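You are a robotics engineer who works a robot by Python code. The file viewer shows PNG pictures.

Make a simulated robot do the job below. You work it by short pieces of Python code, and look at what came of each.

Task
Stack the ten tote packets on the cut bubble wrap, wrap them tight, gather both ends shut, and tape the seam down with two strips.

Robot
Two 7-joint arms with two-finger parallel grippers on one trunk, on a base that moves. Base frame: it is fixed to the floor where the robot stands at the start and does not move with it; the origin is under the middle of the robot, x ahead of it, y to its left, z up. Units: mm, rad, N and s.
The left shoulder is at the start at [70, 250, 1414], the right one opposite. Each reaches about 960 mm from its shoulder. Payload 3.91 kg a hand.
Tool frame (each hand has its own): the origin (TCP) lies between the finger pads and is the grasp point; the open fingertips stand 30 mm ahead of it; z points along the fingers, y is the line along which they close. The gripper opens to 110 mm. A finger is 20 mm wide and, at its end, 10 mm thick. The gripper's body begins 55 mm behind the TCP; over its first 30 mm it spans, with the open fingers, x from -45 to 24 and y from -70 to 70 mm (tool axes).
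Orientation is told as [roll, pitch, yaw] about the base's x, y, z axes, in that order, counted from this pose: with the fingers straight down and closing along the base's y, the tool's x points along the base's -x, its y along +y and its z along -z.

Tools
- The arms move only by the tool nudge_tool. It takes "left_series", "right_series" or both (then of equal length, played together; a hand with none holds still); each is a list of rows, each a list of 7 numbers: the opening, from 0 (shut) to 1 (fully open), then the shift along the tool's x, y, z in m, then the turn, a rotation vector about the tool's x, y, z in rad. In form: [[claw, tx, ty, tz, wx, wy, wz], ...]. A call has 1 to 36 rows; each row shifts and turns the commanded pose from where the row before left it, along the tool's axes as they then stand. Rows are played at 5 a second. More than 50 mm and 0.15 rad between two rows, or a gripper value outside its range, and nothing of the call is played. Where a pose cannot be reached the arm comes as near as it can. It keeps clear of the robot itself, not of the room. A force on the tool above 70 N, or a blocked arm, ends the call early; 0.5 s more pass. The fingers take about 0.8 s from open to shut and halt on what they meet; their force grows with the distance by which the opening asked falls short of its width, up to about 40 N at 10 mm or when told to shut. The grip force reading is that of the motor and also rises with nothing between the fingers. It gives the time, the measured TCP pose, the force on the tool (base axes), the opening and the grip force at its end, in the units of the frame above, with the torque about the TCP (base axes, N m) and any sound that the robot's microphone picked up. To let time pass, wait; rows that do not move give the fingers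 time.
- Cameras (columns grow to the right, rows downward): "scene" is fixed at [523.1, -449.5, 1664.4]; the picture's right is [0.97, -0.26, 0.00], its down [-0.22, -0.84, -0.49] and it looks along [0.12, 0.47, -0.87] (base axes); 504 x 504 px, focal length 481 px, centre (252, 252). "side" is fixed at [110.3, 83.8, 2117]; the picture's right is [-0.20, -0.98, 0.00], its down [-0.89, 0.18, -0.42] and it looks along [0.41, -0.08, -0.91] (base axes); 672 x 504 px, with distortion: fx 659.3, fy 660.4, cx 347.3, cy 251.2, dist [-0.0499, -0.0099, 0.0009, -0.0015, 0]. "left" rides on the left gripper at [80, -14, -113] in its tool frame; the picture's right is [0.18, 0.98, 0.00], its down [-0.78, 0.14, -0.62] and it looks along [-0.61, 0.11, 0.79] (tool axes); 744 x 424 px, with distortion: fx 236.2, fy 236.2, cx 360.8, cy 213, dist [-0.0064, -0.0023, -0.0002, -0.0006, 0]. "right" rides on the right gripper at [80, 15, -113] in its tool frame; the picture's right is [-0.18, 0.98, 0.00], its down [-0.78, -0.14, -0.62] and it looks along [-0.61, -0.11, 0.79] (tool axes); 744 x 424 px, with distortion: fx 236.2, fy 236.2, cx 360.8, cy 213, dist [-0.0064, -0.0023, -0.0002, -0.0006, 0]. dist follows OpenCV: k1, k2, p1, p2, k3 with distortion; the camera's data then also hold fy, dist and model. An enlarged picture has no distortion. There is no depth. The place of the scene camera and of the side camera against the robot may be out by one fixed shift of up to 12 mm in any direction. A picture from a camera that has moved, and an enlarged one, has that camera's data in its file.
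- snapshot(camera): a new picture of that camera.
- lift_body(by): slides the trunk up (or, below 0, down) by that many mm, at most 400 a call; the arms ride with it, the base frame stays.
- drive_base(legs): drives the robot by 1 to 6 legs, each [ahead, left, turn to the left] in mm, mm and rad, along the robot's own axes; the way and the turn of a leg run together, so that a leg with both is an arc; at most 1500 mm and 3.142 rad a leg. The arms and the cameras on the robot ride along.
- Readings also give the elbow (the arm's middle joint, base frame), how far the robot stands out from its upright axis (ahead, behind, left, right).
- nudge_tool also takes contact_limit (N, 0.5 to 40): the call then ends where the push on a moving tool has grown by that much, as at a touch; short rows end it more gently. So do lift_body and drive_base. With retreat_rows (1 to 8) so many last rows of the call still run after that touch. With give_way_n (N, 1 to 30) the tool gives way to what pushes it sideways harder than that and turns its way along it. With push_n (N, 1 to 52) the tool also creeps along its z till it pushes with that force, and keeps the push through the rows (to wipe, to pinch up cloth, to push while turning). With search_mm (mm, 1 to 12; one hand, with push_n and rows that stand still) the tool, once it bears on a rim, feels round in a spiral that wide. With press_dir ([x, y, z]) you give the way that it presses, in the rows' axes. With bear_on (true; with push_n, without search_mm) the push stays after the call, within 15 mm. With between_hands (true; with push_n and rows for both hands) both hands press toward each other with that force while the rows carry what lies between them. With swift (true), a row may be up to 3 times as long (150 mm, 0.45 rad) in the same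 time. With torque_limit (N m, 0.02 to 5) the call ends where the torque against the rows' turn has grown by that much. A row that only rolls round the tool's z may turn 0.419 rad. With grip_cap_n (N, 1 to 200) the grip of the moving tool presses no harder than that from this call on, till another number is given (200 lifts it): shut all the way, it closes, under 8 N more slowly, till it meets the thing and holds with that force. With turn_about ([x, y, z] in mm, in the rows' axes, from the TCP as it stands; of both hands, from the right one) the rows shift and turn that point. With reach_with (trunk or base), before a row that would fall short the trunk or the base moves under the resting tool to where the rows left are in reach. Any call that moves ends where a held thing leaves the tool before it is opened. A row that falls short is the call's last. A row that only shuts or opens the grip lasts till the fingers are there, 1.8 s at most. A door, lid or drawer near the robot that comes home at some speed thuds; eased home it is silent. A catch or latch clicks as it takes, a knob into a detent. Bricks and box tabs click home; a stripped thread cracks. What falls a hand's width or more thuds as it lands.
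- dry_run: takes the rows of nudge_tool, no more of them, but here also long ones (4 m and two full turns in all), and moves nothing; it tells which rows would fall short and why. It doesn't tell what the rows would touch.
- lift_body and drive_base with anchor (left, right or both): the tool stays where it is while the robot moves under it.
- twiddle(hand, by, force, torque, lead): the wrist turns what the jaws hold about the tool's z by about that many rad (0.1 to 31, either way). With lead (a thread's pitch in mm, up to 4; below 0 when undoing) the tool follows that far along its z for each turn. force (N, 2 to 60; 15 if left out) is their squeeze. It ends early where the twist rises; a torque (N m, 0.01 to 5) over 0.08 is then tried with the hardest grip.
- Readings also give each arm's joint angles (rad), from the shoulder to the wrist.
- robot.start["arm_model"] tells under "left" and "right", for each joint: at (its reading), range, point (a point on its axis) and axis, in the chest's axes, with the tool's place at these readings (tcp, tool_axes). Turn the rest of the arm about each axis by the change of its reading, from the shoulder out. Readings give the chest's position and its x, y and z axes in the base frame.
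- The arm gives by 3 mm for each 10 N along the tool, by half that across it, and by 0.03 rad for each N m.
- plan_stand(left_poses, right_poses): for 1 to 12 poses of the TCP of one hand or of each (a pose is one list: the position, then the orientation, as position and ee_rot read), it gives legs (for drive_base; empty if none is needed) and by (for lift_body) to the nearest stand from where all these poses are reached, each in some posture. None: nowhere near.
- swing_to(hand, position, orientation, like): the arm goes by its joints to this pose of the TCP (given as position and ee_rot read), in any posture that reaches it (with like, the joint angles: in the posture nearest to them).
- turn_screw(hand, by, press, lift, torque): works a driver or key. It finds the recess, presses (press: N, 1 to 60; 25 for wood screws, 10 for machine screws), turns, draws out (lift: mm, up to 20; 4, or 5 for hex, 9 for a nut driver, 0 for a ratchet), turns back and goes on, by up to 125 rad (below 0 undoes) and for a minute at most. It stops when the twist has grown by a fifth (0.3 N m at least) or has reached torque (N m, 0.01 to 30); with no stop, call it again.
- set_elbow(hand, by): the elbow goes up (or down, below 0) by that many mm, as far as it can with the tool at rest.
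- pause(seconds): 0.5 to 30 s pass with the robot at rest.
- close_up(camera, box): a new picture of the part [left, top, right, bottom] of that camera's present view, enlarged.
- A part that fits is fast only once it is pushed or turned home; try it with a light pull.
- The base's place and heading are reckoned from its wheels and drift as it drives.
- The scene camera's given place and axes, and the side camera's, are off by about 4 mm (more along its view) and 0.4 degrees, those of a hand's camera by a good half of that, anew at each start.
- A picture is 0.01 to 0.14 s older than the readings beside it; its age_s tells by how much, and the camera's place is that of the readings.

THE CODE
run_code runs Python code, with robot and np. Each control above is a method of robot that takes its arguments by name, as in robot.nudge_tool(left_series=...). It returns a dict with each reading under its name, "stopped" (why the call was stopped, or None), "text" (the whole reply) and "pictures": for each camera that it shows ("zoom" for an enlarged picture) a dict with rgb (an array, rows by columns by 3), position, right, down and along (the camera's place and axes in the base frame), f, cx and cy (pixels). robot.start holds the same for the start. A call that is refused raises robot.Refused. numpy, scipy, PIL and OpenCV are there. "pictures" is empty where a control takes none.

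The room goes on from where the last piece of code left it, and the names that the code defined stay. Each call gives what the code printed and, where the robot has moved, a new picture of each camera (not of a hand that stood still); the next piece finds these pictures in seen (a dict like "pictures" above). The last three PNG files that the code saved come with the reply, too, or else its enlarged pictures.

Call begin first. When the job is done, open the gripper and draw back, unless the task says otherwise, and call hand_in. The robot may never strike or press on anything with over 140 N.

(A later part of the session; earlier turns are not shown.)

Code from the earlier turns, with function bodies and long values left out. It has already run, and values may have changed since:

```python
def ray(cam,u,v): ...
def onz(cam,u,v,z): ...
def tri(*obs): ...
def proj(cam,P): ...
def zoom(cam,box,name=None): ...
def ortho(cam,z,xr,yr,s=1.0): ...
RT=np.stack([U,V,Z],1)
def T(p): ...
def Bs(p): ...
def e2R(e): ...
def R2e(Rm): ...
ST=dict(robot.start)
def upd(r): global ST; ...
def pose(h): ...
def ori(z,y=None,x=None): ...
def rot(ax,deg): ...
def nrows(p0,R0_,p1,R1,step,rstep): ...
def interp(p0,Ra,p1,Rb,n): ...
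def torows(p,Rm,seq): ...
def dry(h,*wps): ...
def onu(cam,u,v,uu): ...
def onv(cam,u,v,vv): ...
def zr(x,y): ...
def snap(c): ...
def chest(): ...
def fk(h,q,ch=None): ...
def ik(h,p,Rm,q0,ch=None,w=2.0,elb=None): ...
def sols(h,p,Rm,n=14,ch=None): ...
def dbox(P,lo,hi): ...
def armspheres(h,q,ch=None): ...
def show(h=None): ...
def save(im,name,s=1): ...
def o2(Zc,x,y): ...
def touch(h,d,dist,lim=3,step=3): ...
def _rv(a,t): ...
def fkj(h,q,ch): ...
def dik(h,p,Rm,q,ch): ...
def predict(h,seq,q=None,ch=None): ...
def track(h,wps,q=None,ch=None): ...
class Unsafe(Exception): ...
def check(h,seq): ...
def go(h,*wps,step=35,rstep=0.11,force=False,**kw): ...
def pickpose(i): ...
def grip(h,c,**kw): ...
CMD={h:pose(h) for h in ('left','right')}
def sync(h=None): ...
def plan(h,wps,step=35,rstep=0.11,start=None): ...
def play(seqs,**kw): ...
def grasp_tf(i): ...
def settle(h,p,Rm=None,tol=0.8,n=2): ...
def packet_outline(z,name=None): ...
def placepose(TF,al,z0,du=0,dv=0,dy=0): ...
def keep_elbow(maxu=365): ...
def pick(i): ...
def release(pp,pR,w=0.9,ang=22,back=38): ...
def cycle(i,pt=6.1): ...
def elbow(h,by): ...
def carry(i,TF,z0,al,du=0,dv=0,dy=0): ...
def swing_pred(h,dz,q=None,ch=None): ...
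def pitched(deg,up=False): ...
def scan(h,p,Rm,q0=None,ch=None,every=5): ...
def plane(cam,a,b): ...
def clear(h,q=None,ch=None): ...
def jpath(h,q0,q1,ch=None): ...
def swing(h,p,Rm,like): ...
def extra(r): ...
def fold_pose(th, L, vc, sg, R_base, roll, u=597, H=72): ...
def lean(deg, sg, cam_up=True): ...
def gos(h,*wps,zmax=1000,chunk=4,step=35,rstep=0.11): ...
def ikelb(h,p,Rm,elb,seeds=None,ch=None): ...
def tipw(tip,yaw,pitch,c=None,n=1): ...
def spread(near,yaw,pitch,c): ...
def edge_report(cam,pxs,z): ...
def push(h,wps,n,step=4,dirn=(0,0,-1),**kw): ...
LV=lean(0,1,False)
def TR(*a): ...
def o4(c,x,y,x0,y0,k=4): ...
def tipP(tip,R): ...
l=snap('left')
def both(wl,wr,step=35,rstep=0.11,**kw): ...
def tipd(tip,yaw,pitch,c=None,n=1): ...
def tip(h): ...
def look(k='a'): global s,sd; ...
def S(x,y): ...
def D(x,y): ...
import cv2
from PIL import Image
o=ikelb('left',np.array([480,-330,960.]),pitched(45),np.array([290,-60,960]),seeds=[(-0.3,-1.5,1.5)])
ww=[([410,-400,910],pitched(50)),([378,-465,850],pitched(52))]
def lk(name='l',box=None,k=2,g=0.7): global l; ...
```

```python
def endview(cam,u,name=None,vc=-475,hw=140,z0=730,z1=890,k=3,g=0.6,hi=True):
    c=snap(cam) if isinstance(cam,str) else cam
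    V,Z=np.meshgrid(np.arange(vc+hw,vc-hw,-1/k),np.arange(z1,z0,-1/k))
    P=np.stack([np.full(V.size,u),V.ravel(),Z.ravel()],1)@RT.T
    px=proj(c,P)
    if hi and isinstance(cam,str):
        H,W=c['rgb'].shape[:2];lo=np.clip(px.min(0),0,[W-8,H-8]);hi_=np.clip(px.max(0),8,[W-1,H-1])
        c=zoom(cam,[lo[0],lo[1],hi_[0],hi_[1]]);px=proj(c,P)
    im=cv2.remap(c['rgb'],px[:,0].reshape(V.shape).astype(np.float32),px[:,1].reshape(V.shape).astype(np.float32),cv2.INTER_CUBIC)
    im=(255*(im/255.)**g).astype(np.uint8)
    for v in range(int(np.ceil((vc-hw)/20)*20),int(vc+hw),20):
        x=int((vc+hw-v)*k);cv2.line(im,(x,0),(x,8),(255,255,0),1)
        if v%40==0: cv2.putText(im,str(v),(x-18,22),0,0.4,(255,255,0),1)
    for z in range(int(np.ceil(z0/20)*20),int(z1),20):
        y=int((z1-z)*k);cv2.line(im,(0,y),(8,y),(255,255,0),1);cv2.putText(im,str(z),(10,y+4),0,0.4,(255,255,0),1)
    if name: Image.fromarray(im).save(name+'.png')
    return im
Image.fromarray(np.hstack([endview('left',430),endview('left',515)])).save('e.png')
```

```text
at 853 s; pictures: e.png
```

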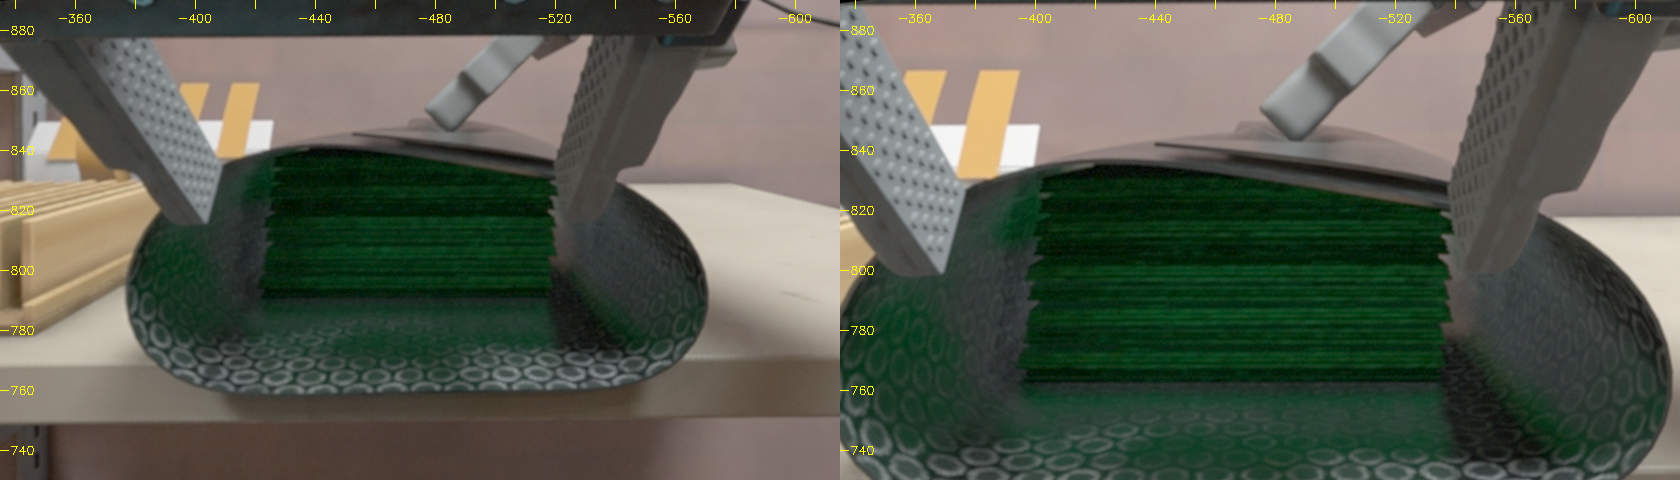

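```python
p=CMD['right'][0].copy()
go('right',(p+[0,0,-3],),step=1); show('right'); print(tip('right'))
P25=pitched(25)
ww=[([400,-470,900],P25,0.55),(tipP([472,-470,862],P25),P25)]
gos('left',*ww,zmax=990); show('left')
go('left',(tipP([472,-470,815],P25),),step=5,contact_limit=12); show('left'); show('right')
look('a'); lk()
```

```text
right p [ 608.1 -502.6  865.7] z [0.0, 0.71, -0.7] y [-1.0, 0.0, -0.0] w 98.3 g 0.1 F [0.2 0.9 9.1] elb [ 249.1 -695.5  947.5] q [0.08, 0.21, -0.15, 1.72, 1.0, -1.58, -1.31] {'table': 103}
[ 608.2 -481.2  844.6]
left p [ 462.3 -469.8  889.6] z [0.42, -0.0, -0.91] y [0.0, 1.0, 0.0] w 60.8 g 0.1 F [0.7 0.9 0.2] elb [ 228.  -155.8  938.8] q [0.07, -0.05, -1.11, 1.9, -0.36, -1.75, 1.01] {}
left p [ 458.2 -469.3  841.9] z [0.42, 0.0, -0.91] y [0.0, 1.0, 0.0] w 60.8 g 0.0 F [ 0.9  0.  -0.1] elb [ 221.5 -141.5  936. ] q [0.05, -0.02, -1.12, 1.8, -0.36, -1.63, 1.07] {}
right p [ 607.6 -502.4  866. ] z [0.0, 0.71, -0.7] y [-1.0, 0.0, 0.0] w 98.3 g 0.1 F [-1.2 -0.2  8.1] elb [ 243.9 -696.9  949.3] q [0.08, 0.21, -0.15, 1.72, 1.0, -1.59, -1.31] {'table': 103}
at 859 s; pictures: scene, left, side, a.png, l.png
```

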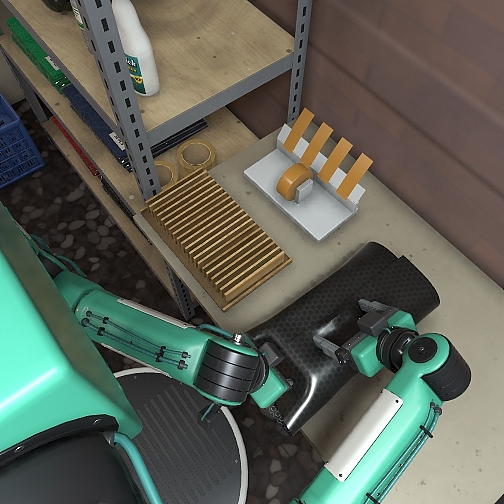

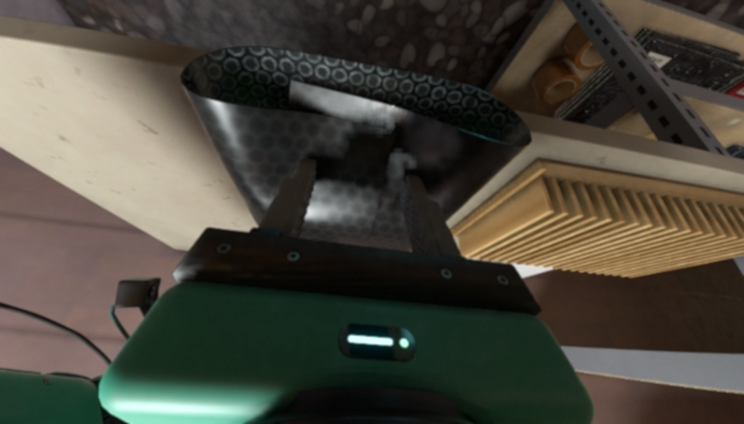

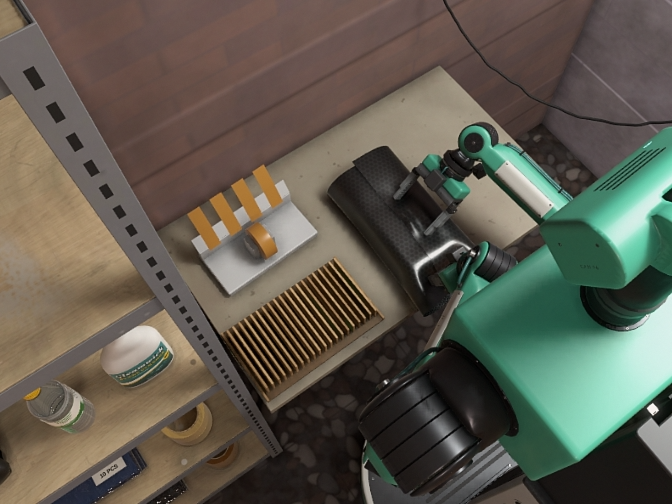

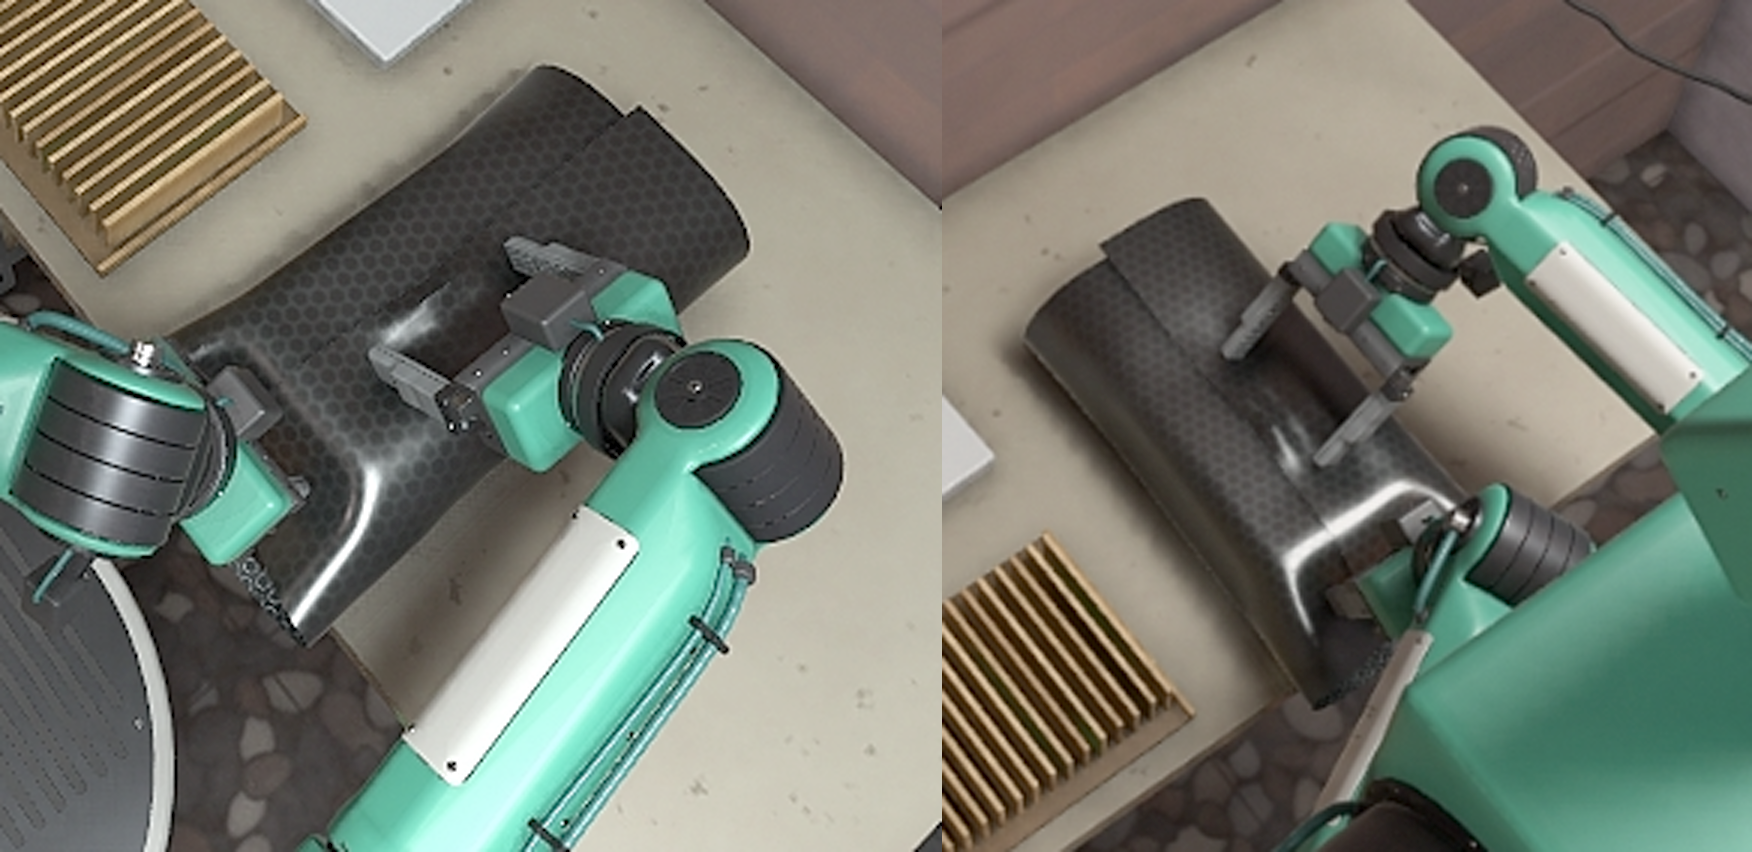

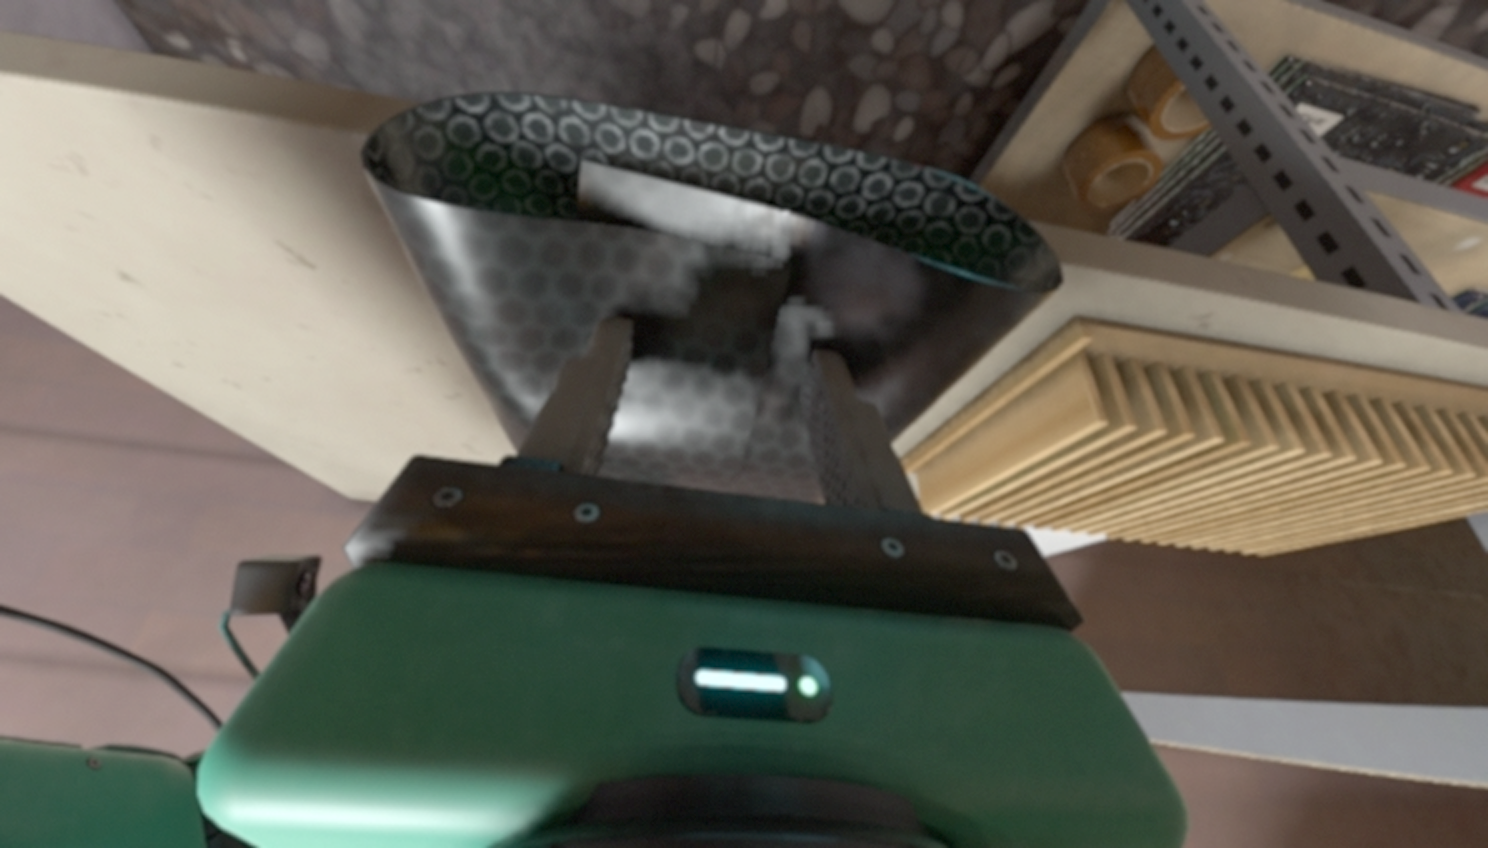

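```python
go('left',(tipP([482,-470,797],P25),),(tipP([492,-470,784],P25),),step=4,contact_limit=6); show('left'); show('right')
look('a'); lk()
```

```text
left p [ 478.8 -469.9  811.8] z [0.42, -0.0, -0.91] y [0.0, 1.0, 0.0] w 60.8 g 0.0 F [-1.7  0.2  1.4] elb [ 230.8 -141.3  937.9] q [0.07, -0.02, -1.09, 1.7, -0.34, -1.54, 1.07] {'table': 94}
right p [ 608.3 -502.2  865.9] z [0.0, 0.71, -0.7] y [-1.0, 0.0, -0.0] w 98.3 g 0.0 F [2.7 0.9 7.6] elb [ 243.9 -696.9  949.3] q [0.08, 0.21, -0.15, 1.72, 1.0, -1.58, -1.31] {'table': 103}
at 862 s; pictures: scene, left, side, a.png, l.png
```

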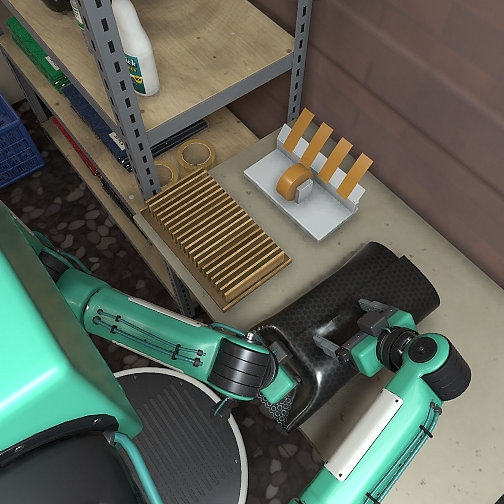

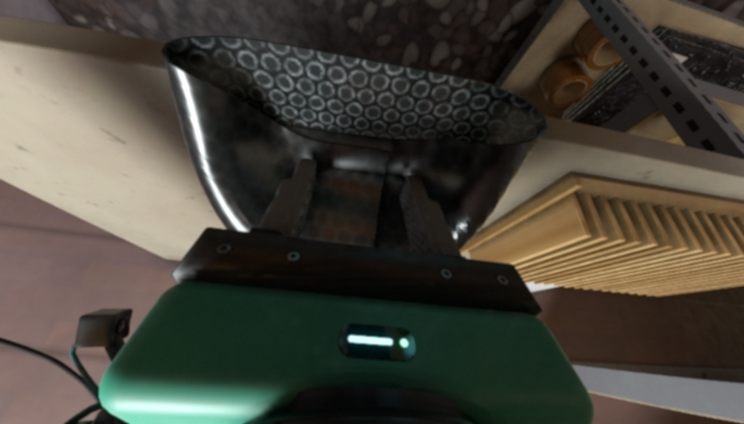

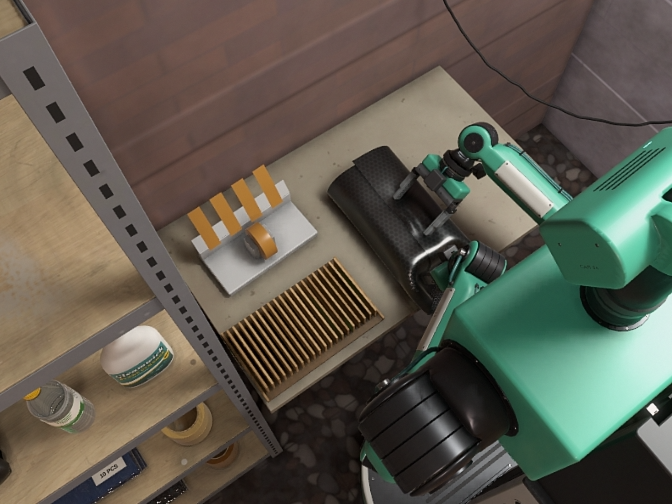

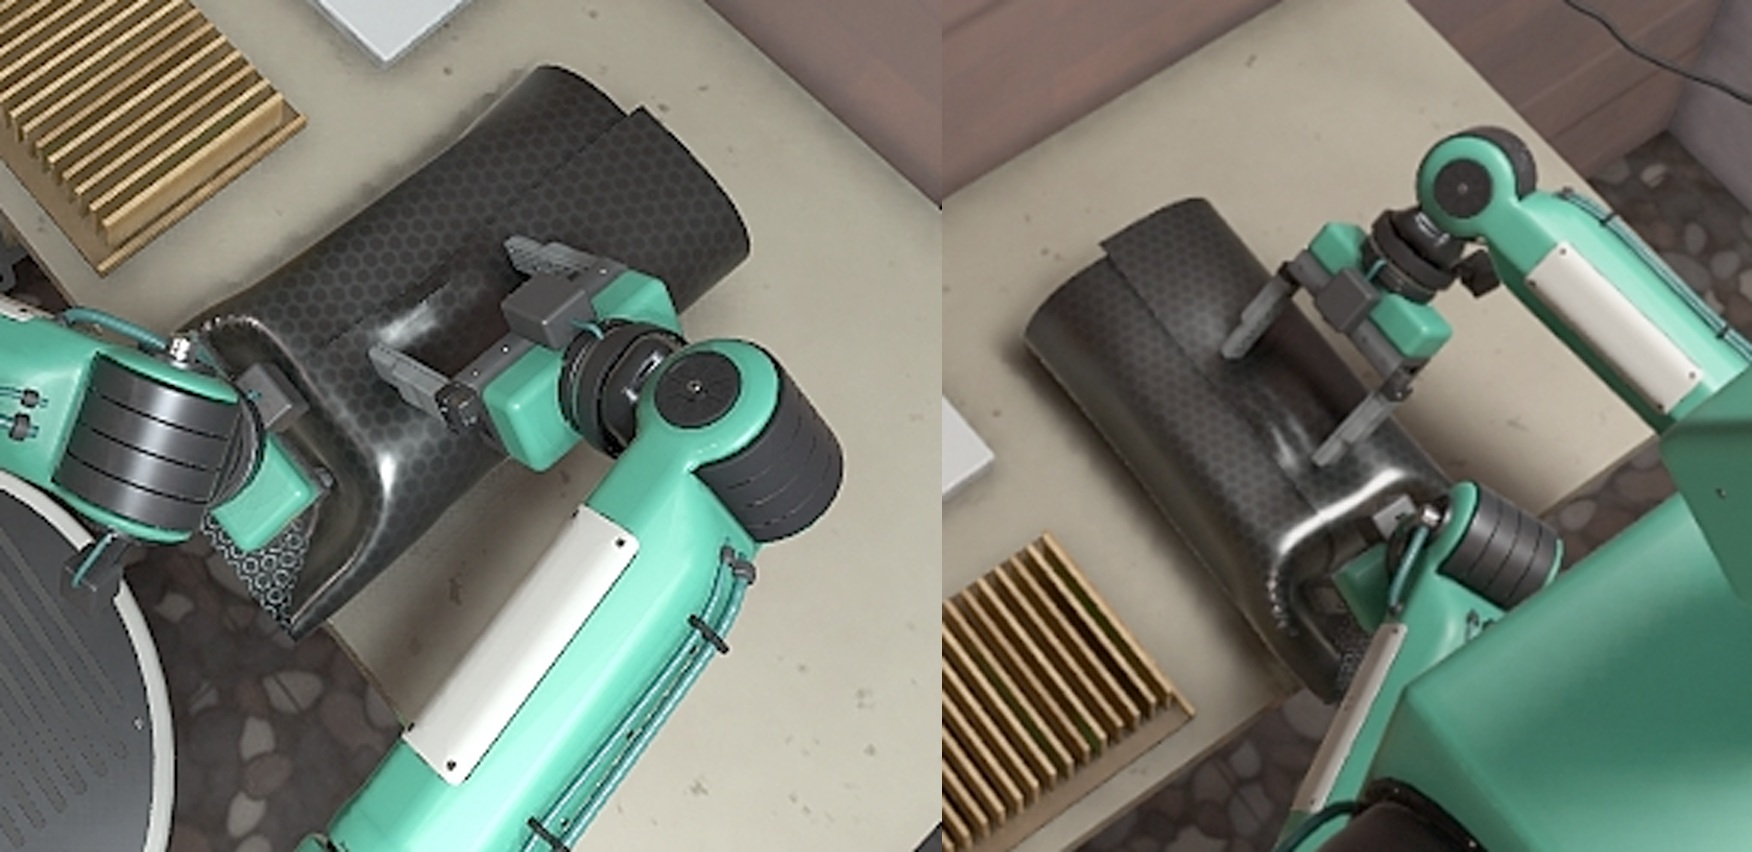

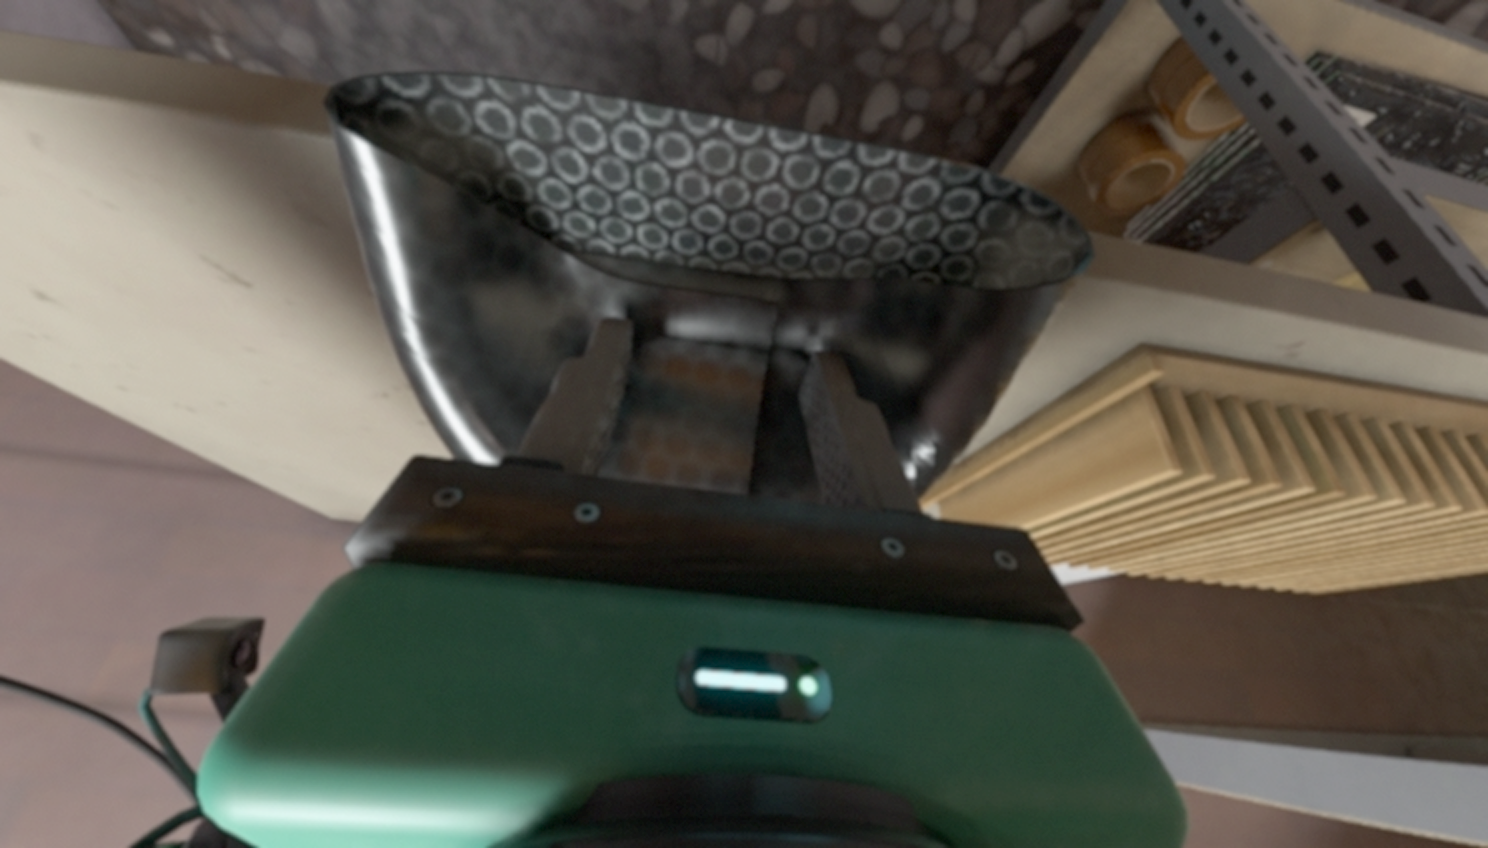

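```python
go('left',(tipP([498,-470,782],P25),),step=2,contact_limit=4); show('left'); show('right')
go('left',(None,None,0.85,5)); show('left'); show('right')
lk('l1',(100,0,650,300))
go('left',(tipP([470,-470,795],P25),),(tipP([420,-468,830],pitched(40)),pitched(40)),([378,-465,850],pitched(52),1.0),step=15); show('left'); show('right')
look('a'); _=endview('left',460,'e')
```

```text
left p [ 483.8 -470.4  809.9] z [0.42, -0.0, -0.91] y [0.0, 1.0, -0.0] w 60.8 g 0.0 F [-1.6 -1.   1. ] elb [ 232.4 -141.1  938.2] q [0.07, -0.02, -1.09, 1.7, -0.33, -1.53, 1.07] {'table': 93}
right p [ 608.3 -502.3  866. ] z [0.0, 0.71, -0.7] y [-1.0, 0.0, -0.0] w 98.3 g 0.1 F [1.  0.8 8.1] elb [ 243.9 -696.9  949.3] q [0.08, 0.21, -0.15, 1.72, 1.0, -1.58, -1.31] {'table': 103}
left p [ 482.  -470.1  808.6] z [0.42, -0.0, -0.91] y [-0.0, 1.0, -0.0] w 93.2 g 0.0 F [-0.7  0.7 -0.5] elb [ 232.4 -141.1  938.2] q [0.07, -0.02, -1.08, 1.69, -0.33, -1.53, 1.07] {'table': 92}
right p [ 608.  -502.6  866. ] z [0.0, 0.71, -0.7] y [-1.0, 0.0, -0.0] w 98.3 g 0.0 F [0.2 0.7 9.1] elb [ 243.9 -696.9  949.3] q [0.08, 0.21, -0.15, 1.72, 1.0, -1.58, -1.31] {'table': 103}
left p [ 379.6 -465.3  850. ] z [0.79, 0.0, -0.62] y [-0.0, 1.0, -0.0] w 109.9 g 0.0 F [-0.5  0.9 -0.3] elb [ 173.9 -100.6  939.7] q [-0.06, 0.09, -1.43, 1.81, -0.94, -1.54, 1.38] {}
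right p [ 608.  -502.5  866. ] z [-0.0, 0.71, -0.7] y [-1.0, -0.0, 0.0] w 98.3 g 0.1 F [ 0.9 -0.5  8.3] elb [ 243.9 -696.9  949.3] q [0.08, 0.21, -0.15, 1.72, 1.0, -1.58, -1.31] {'table': 104}
at 873 s; pictures: scene, left, side, l1.png, a.png, e.png
```

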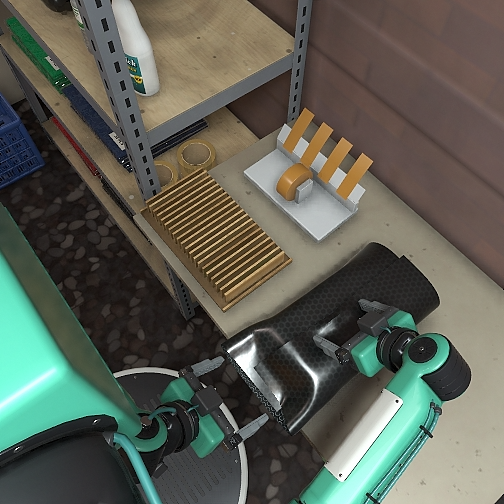

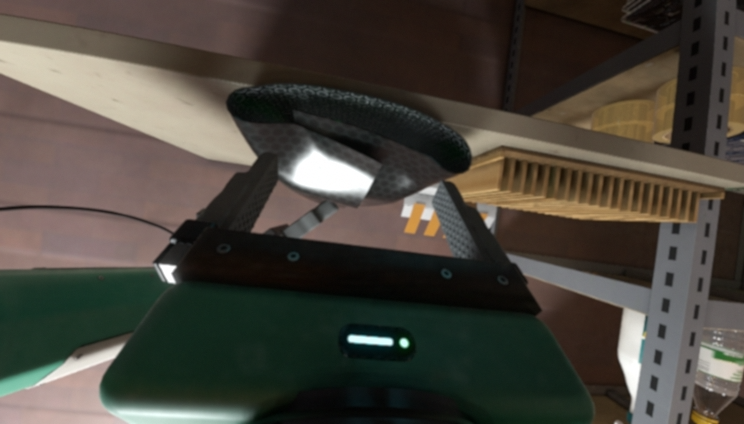

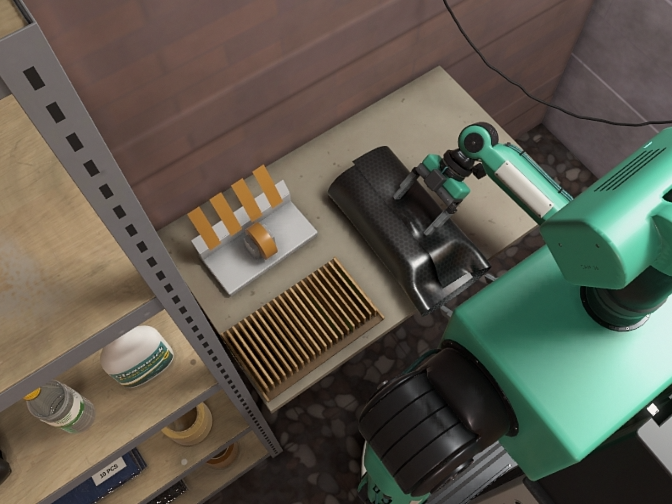

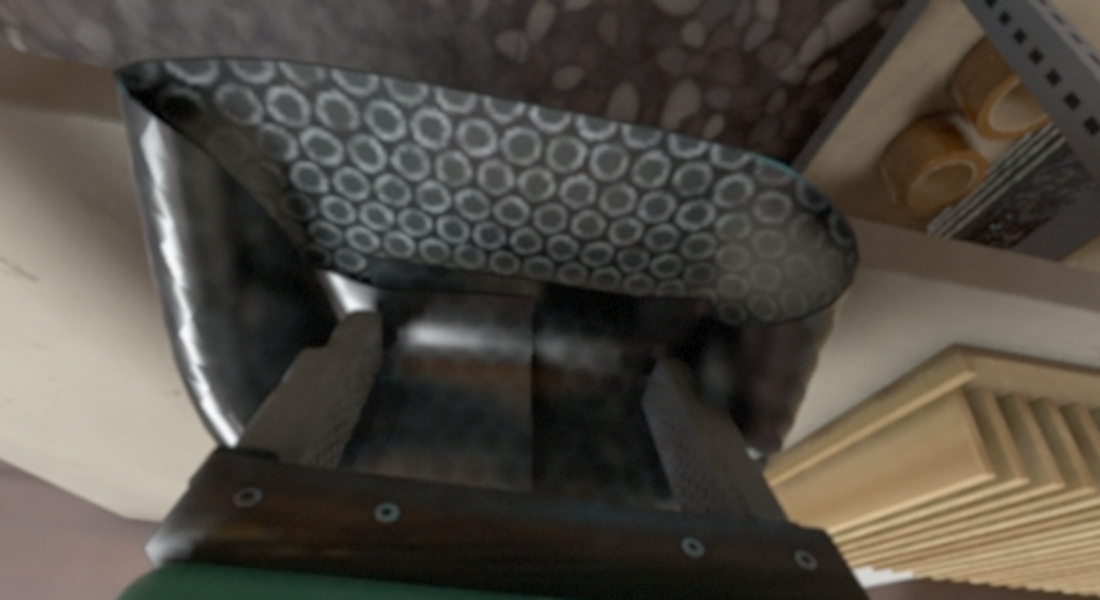

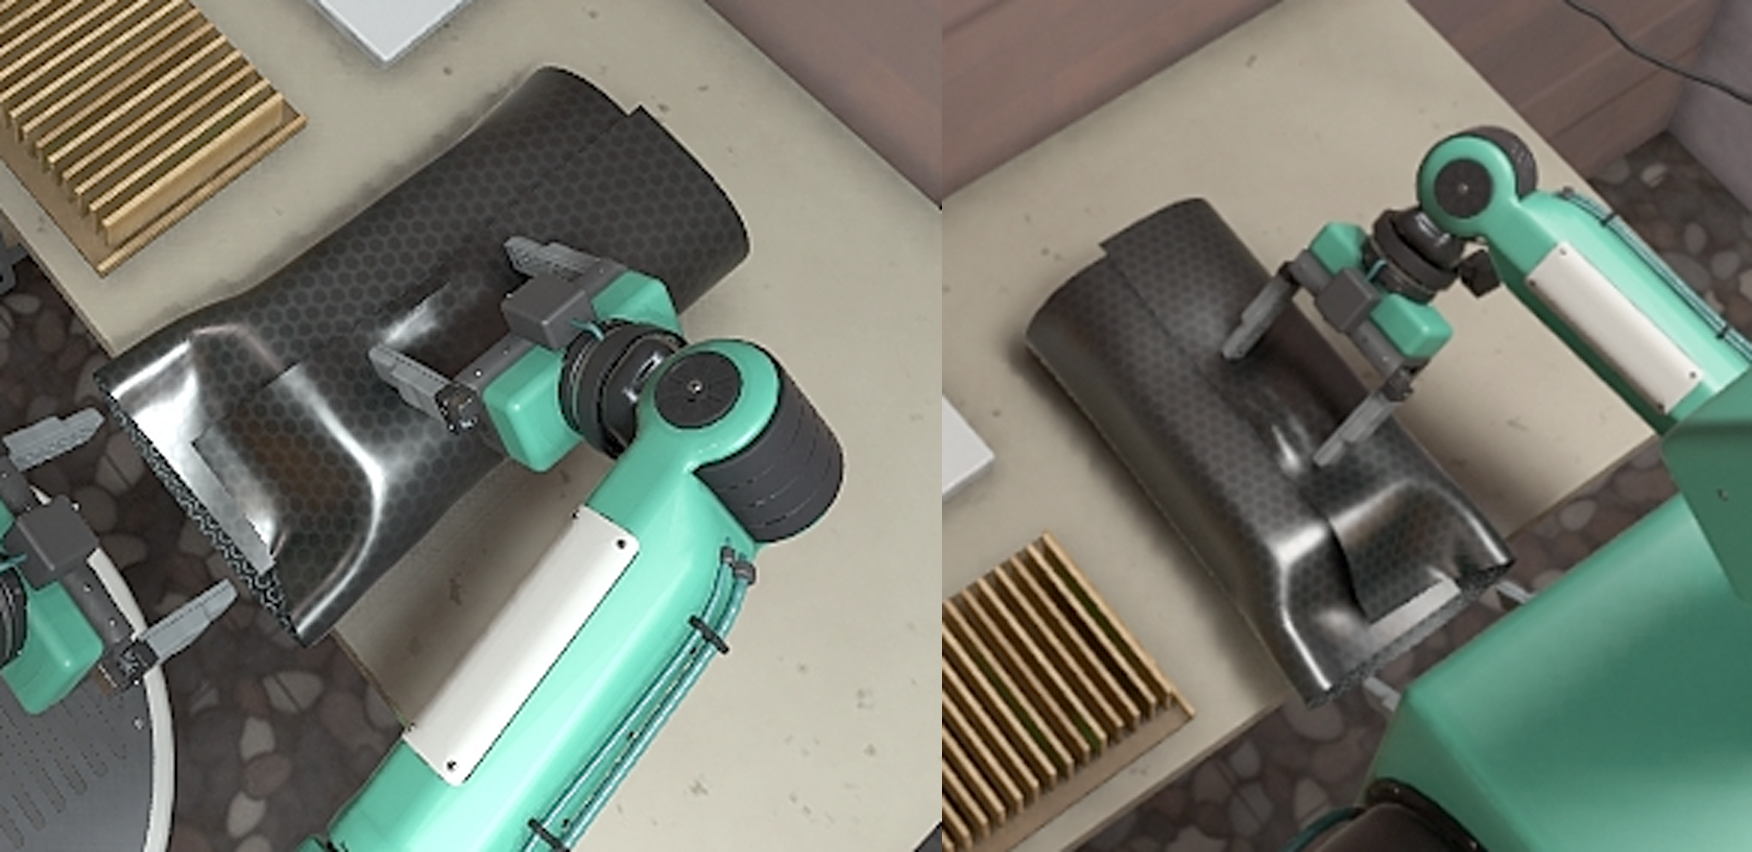

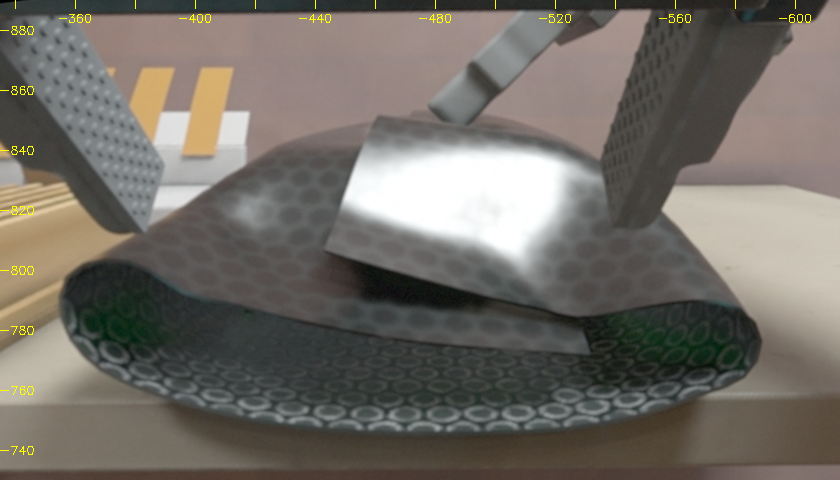

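```python
P12=pitched(12)
gos('left',([410,-420,900],pitched(30),0.66),(tipP([456,-392,840],P12),P12),zmax=990); show('left')
go('left',(tipP([458,-392,775],P12),),step=6,contact_limit=8); show('left')
lk('l1',(100,0,650,300))
grip('left',0.0); show('left'); show('right')
lk('l2',(100,0,650,300)); look('a')
```

```text
left p [ 449.3 -391.4  871. ] z [0.21, -0.0, -0.98] y [0.0, 1.0, 0.0] w 72.7 g 0.0 F [-0.  -1.  -0.3] elb [ 211.8 -103.6  937.1] q [0.01, 0.07, -0.94, 2.01, -0.12, -1.84, 0.91] {}
left p [ 452.6 -391.5  804.1] z [0.21, -0.0, -0.98] y [0.0, 1.0, 0.0] w 72.7 g 0.0 F [-0.1 -0.4 -0.4] elb [203.9 -89.  933.8] q [-0.01, 0.11, -0.94, 1.87, -0.12, -1.65, 0.93] {'table': 94}
left p [ 454.4 -392.8  807.3] z [0.2, -0.0, -0.98] y [0.0, 1.0, 0.0] w 5.1 g 40.3 F [ 0.9 -1.7  0.2] elb [204.7 -94.4 936.7] q [-0.01, 0.1, -0.94, 1.87, -0.12, -1.66, 0.93] {'table': 94}
right p [ 608.  -502.2  865.9] z [0.0, 0.71, -0.7] y [-1.0, 0.0, -0.0] w 98.3 g 0.1 F [-0.3  1.8  8.3] elb [ 246.9 -699.2  945.3] q [0.08, 0.21, -0.15, 1.72, 1.0, -1.58, -1.31] {'table': 102}
at 880 s; pictures: scene, left, side, l1.png, l2.png, a.png
```

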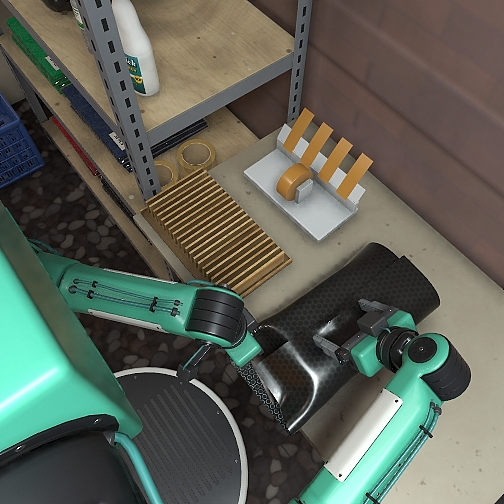

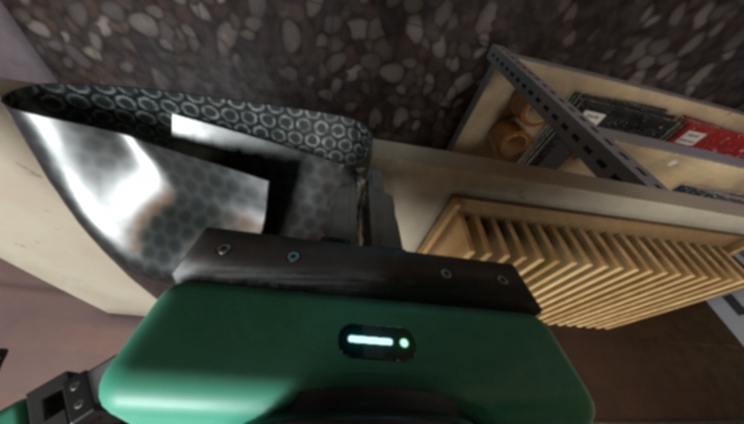

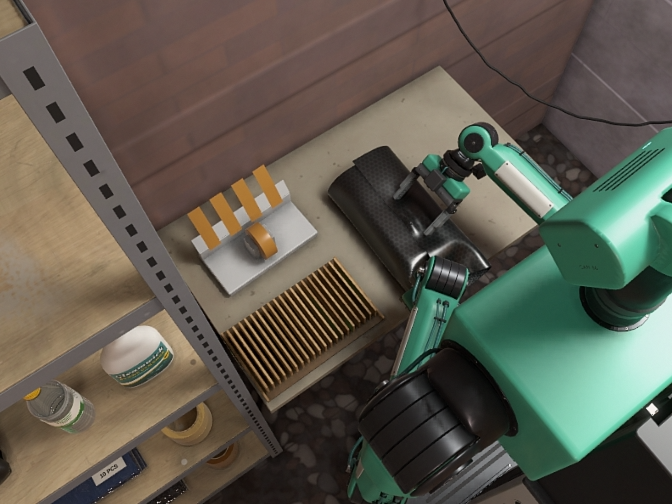

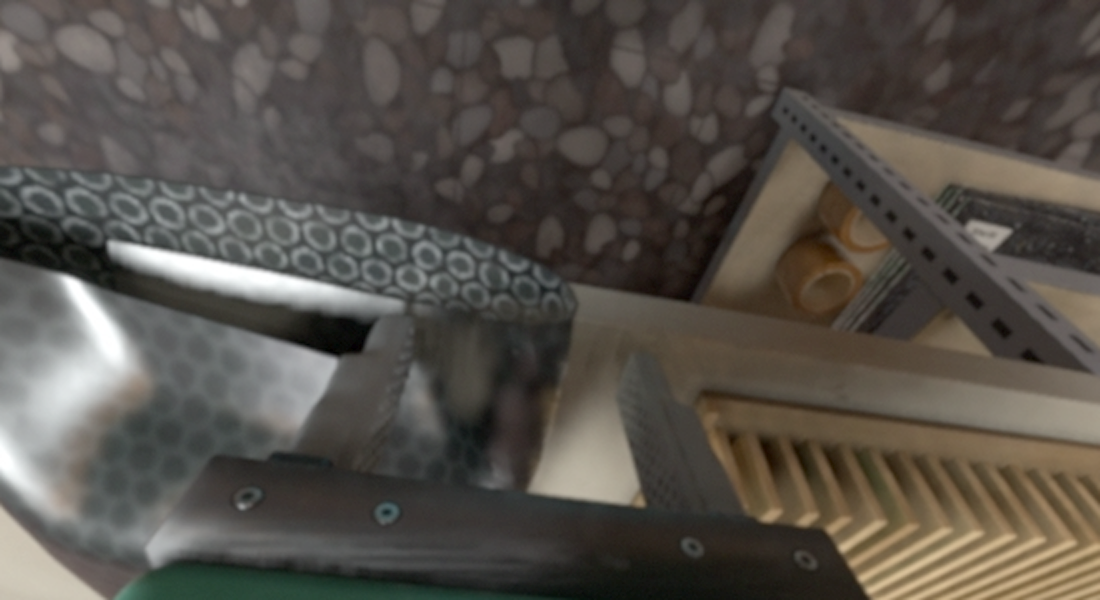

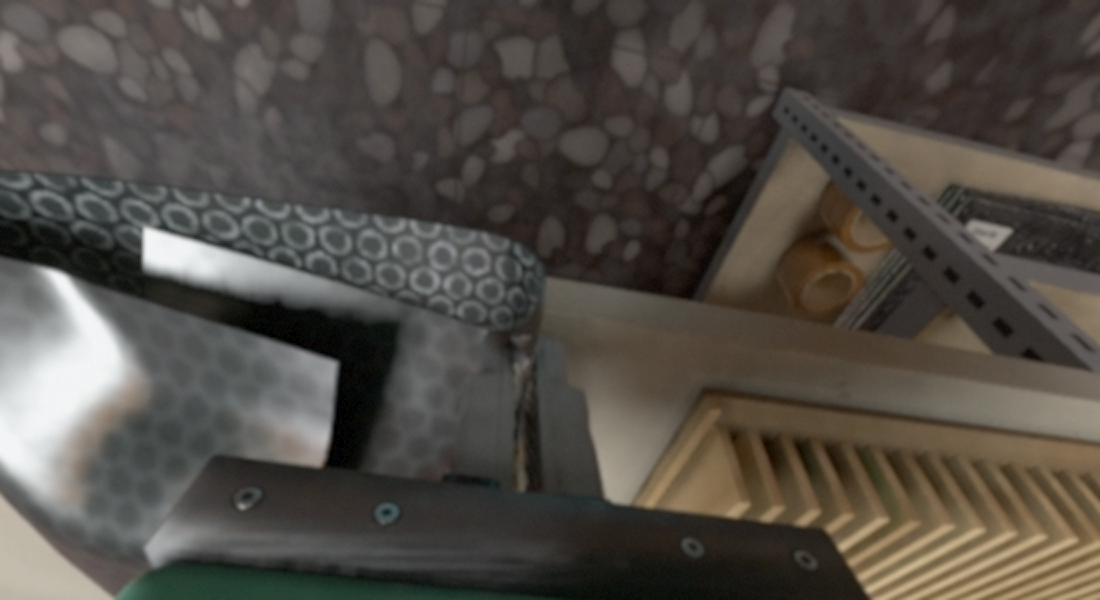

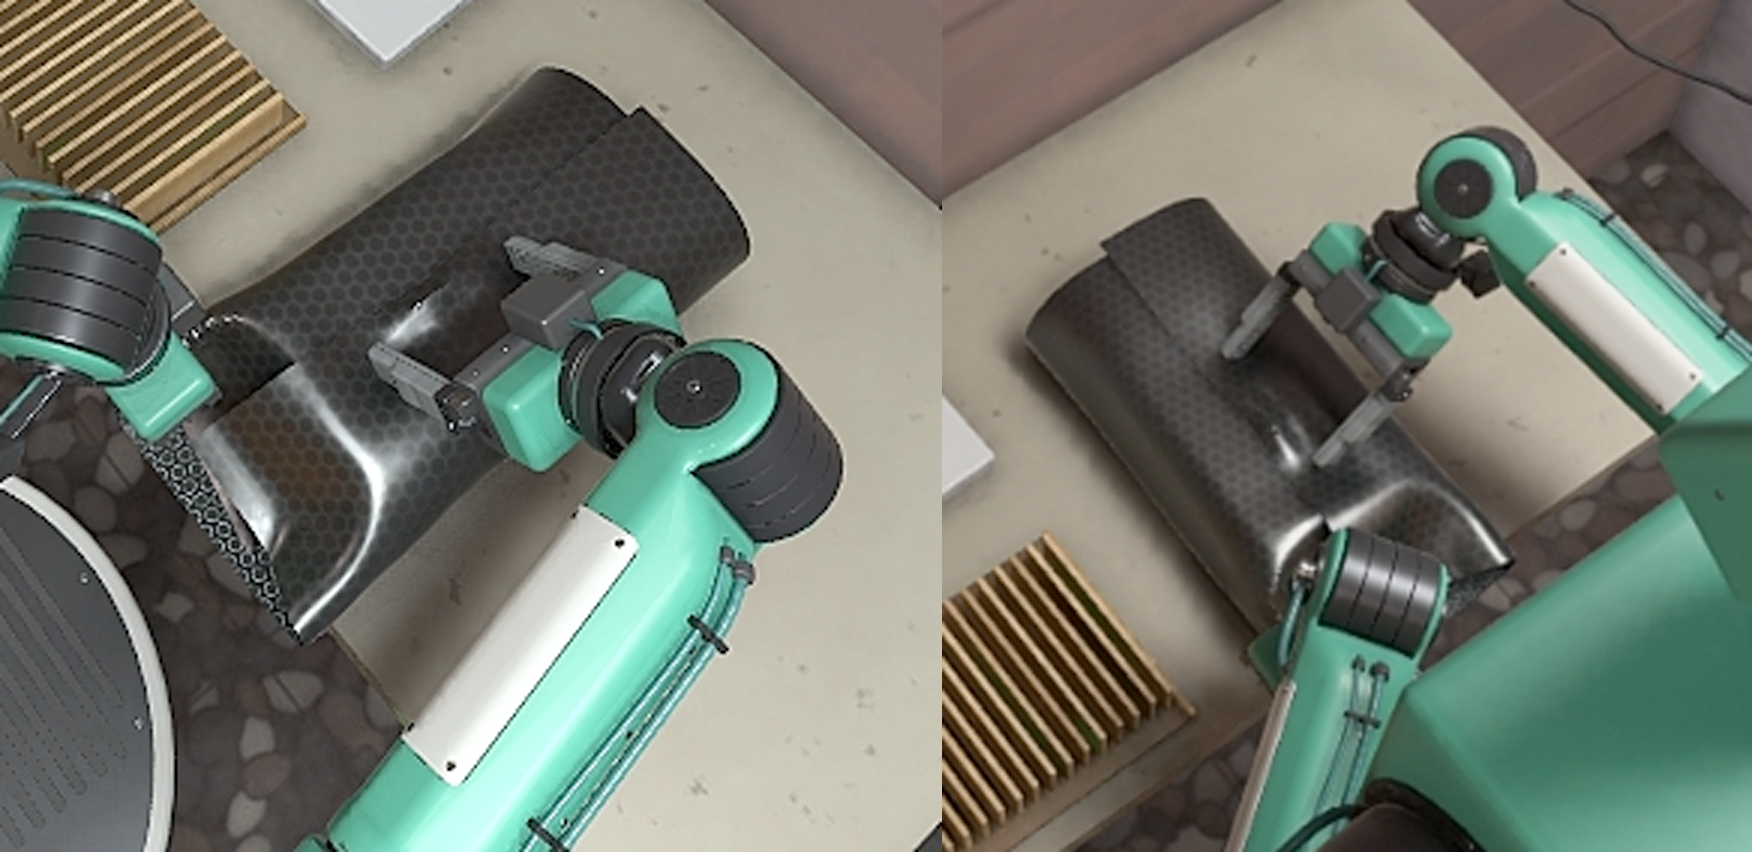

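```python
Z=[0,0,1]
def arcw(hinge,r,a,yaw,pit,z,base=180):
    t=np.radians(base+a);R=rot(Z,yaw)@pitched(pit);return (tipP([hinge[0]+r*np.cos(t),hinge[1]+r*np.sin(t),z],R),R)
ww=[arcw((514,-393),54,15,10,10,777),arcw((514,-393),54,32,22,7,777),arcw((514,-393),55,50,35,4,777)]
q=track('left',ww)
go('left',*ww,step=4,rstep=0.05,contact_limit=8); show('left'); show('right'); print(tip('left'))
lk('l2',(0,0,650,300)); look('a')
```

```text
[ 456.7 -407.9  806.5] err 0.0 [-0.02, 0.02, -0.9, 1.81, -0.16, -1.7, 1.05] elb [ 197.8 -126.2  935.2] wr [ 424.2 -413.6  993.7] {'table': 94}
   [ 464.8 -423.   806.8] err 0.0 [-0.03, -0.07, -0.84, 1.75, -0.19, -1.74, 1.19] elb [ 195.5 -162.4  937.5] wr [ 443.4 -431.7  995.4] {'table': 94}
   [ 476.9 -436.3  806.9] err 0.0 [-0.03, -0.16, -0.76, 1.68, -0.21, -1.75, 1.33] elb [ 195.4 -196.7  942.8] wr [ 466.1 -444.   996.5] {'table': 95}
left p [ 478.  -438.4  808. ] z [0.06, 0.04, -1.0] y [-0.57, 0.82, 0.0] w 5.1 g 39.5 F [ 0.6 -0.6  0. ] elb [ 199.6 -193.8  943.7] q [-0.02, -0.15, -0.78, 1.68, -0.2, -1.76, 1.36] {'table': 98}
right p [ 608.1 -502.6  865.9] z [0.0, 0.71, -0.7] y [-1.0, -0.0, -0.0] w 98.3 g 0.0 F [ 0.2 -0.3  7.5] elb [ 243.8 -697.7  947.1] q [0.08, 0.21, -0.15, 1.72, 1.0, -1.58, -1.31] {'table': 104}
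[ 479.8 -437.1  778.1]
at 884 s; pictures: scene, left, side, l2.png, a.png
```

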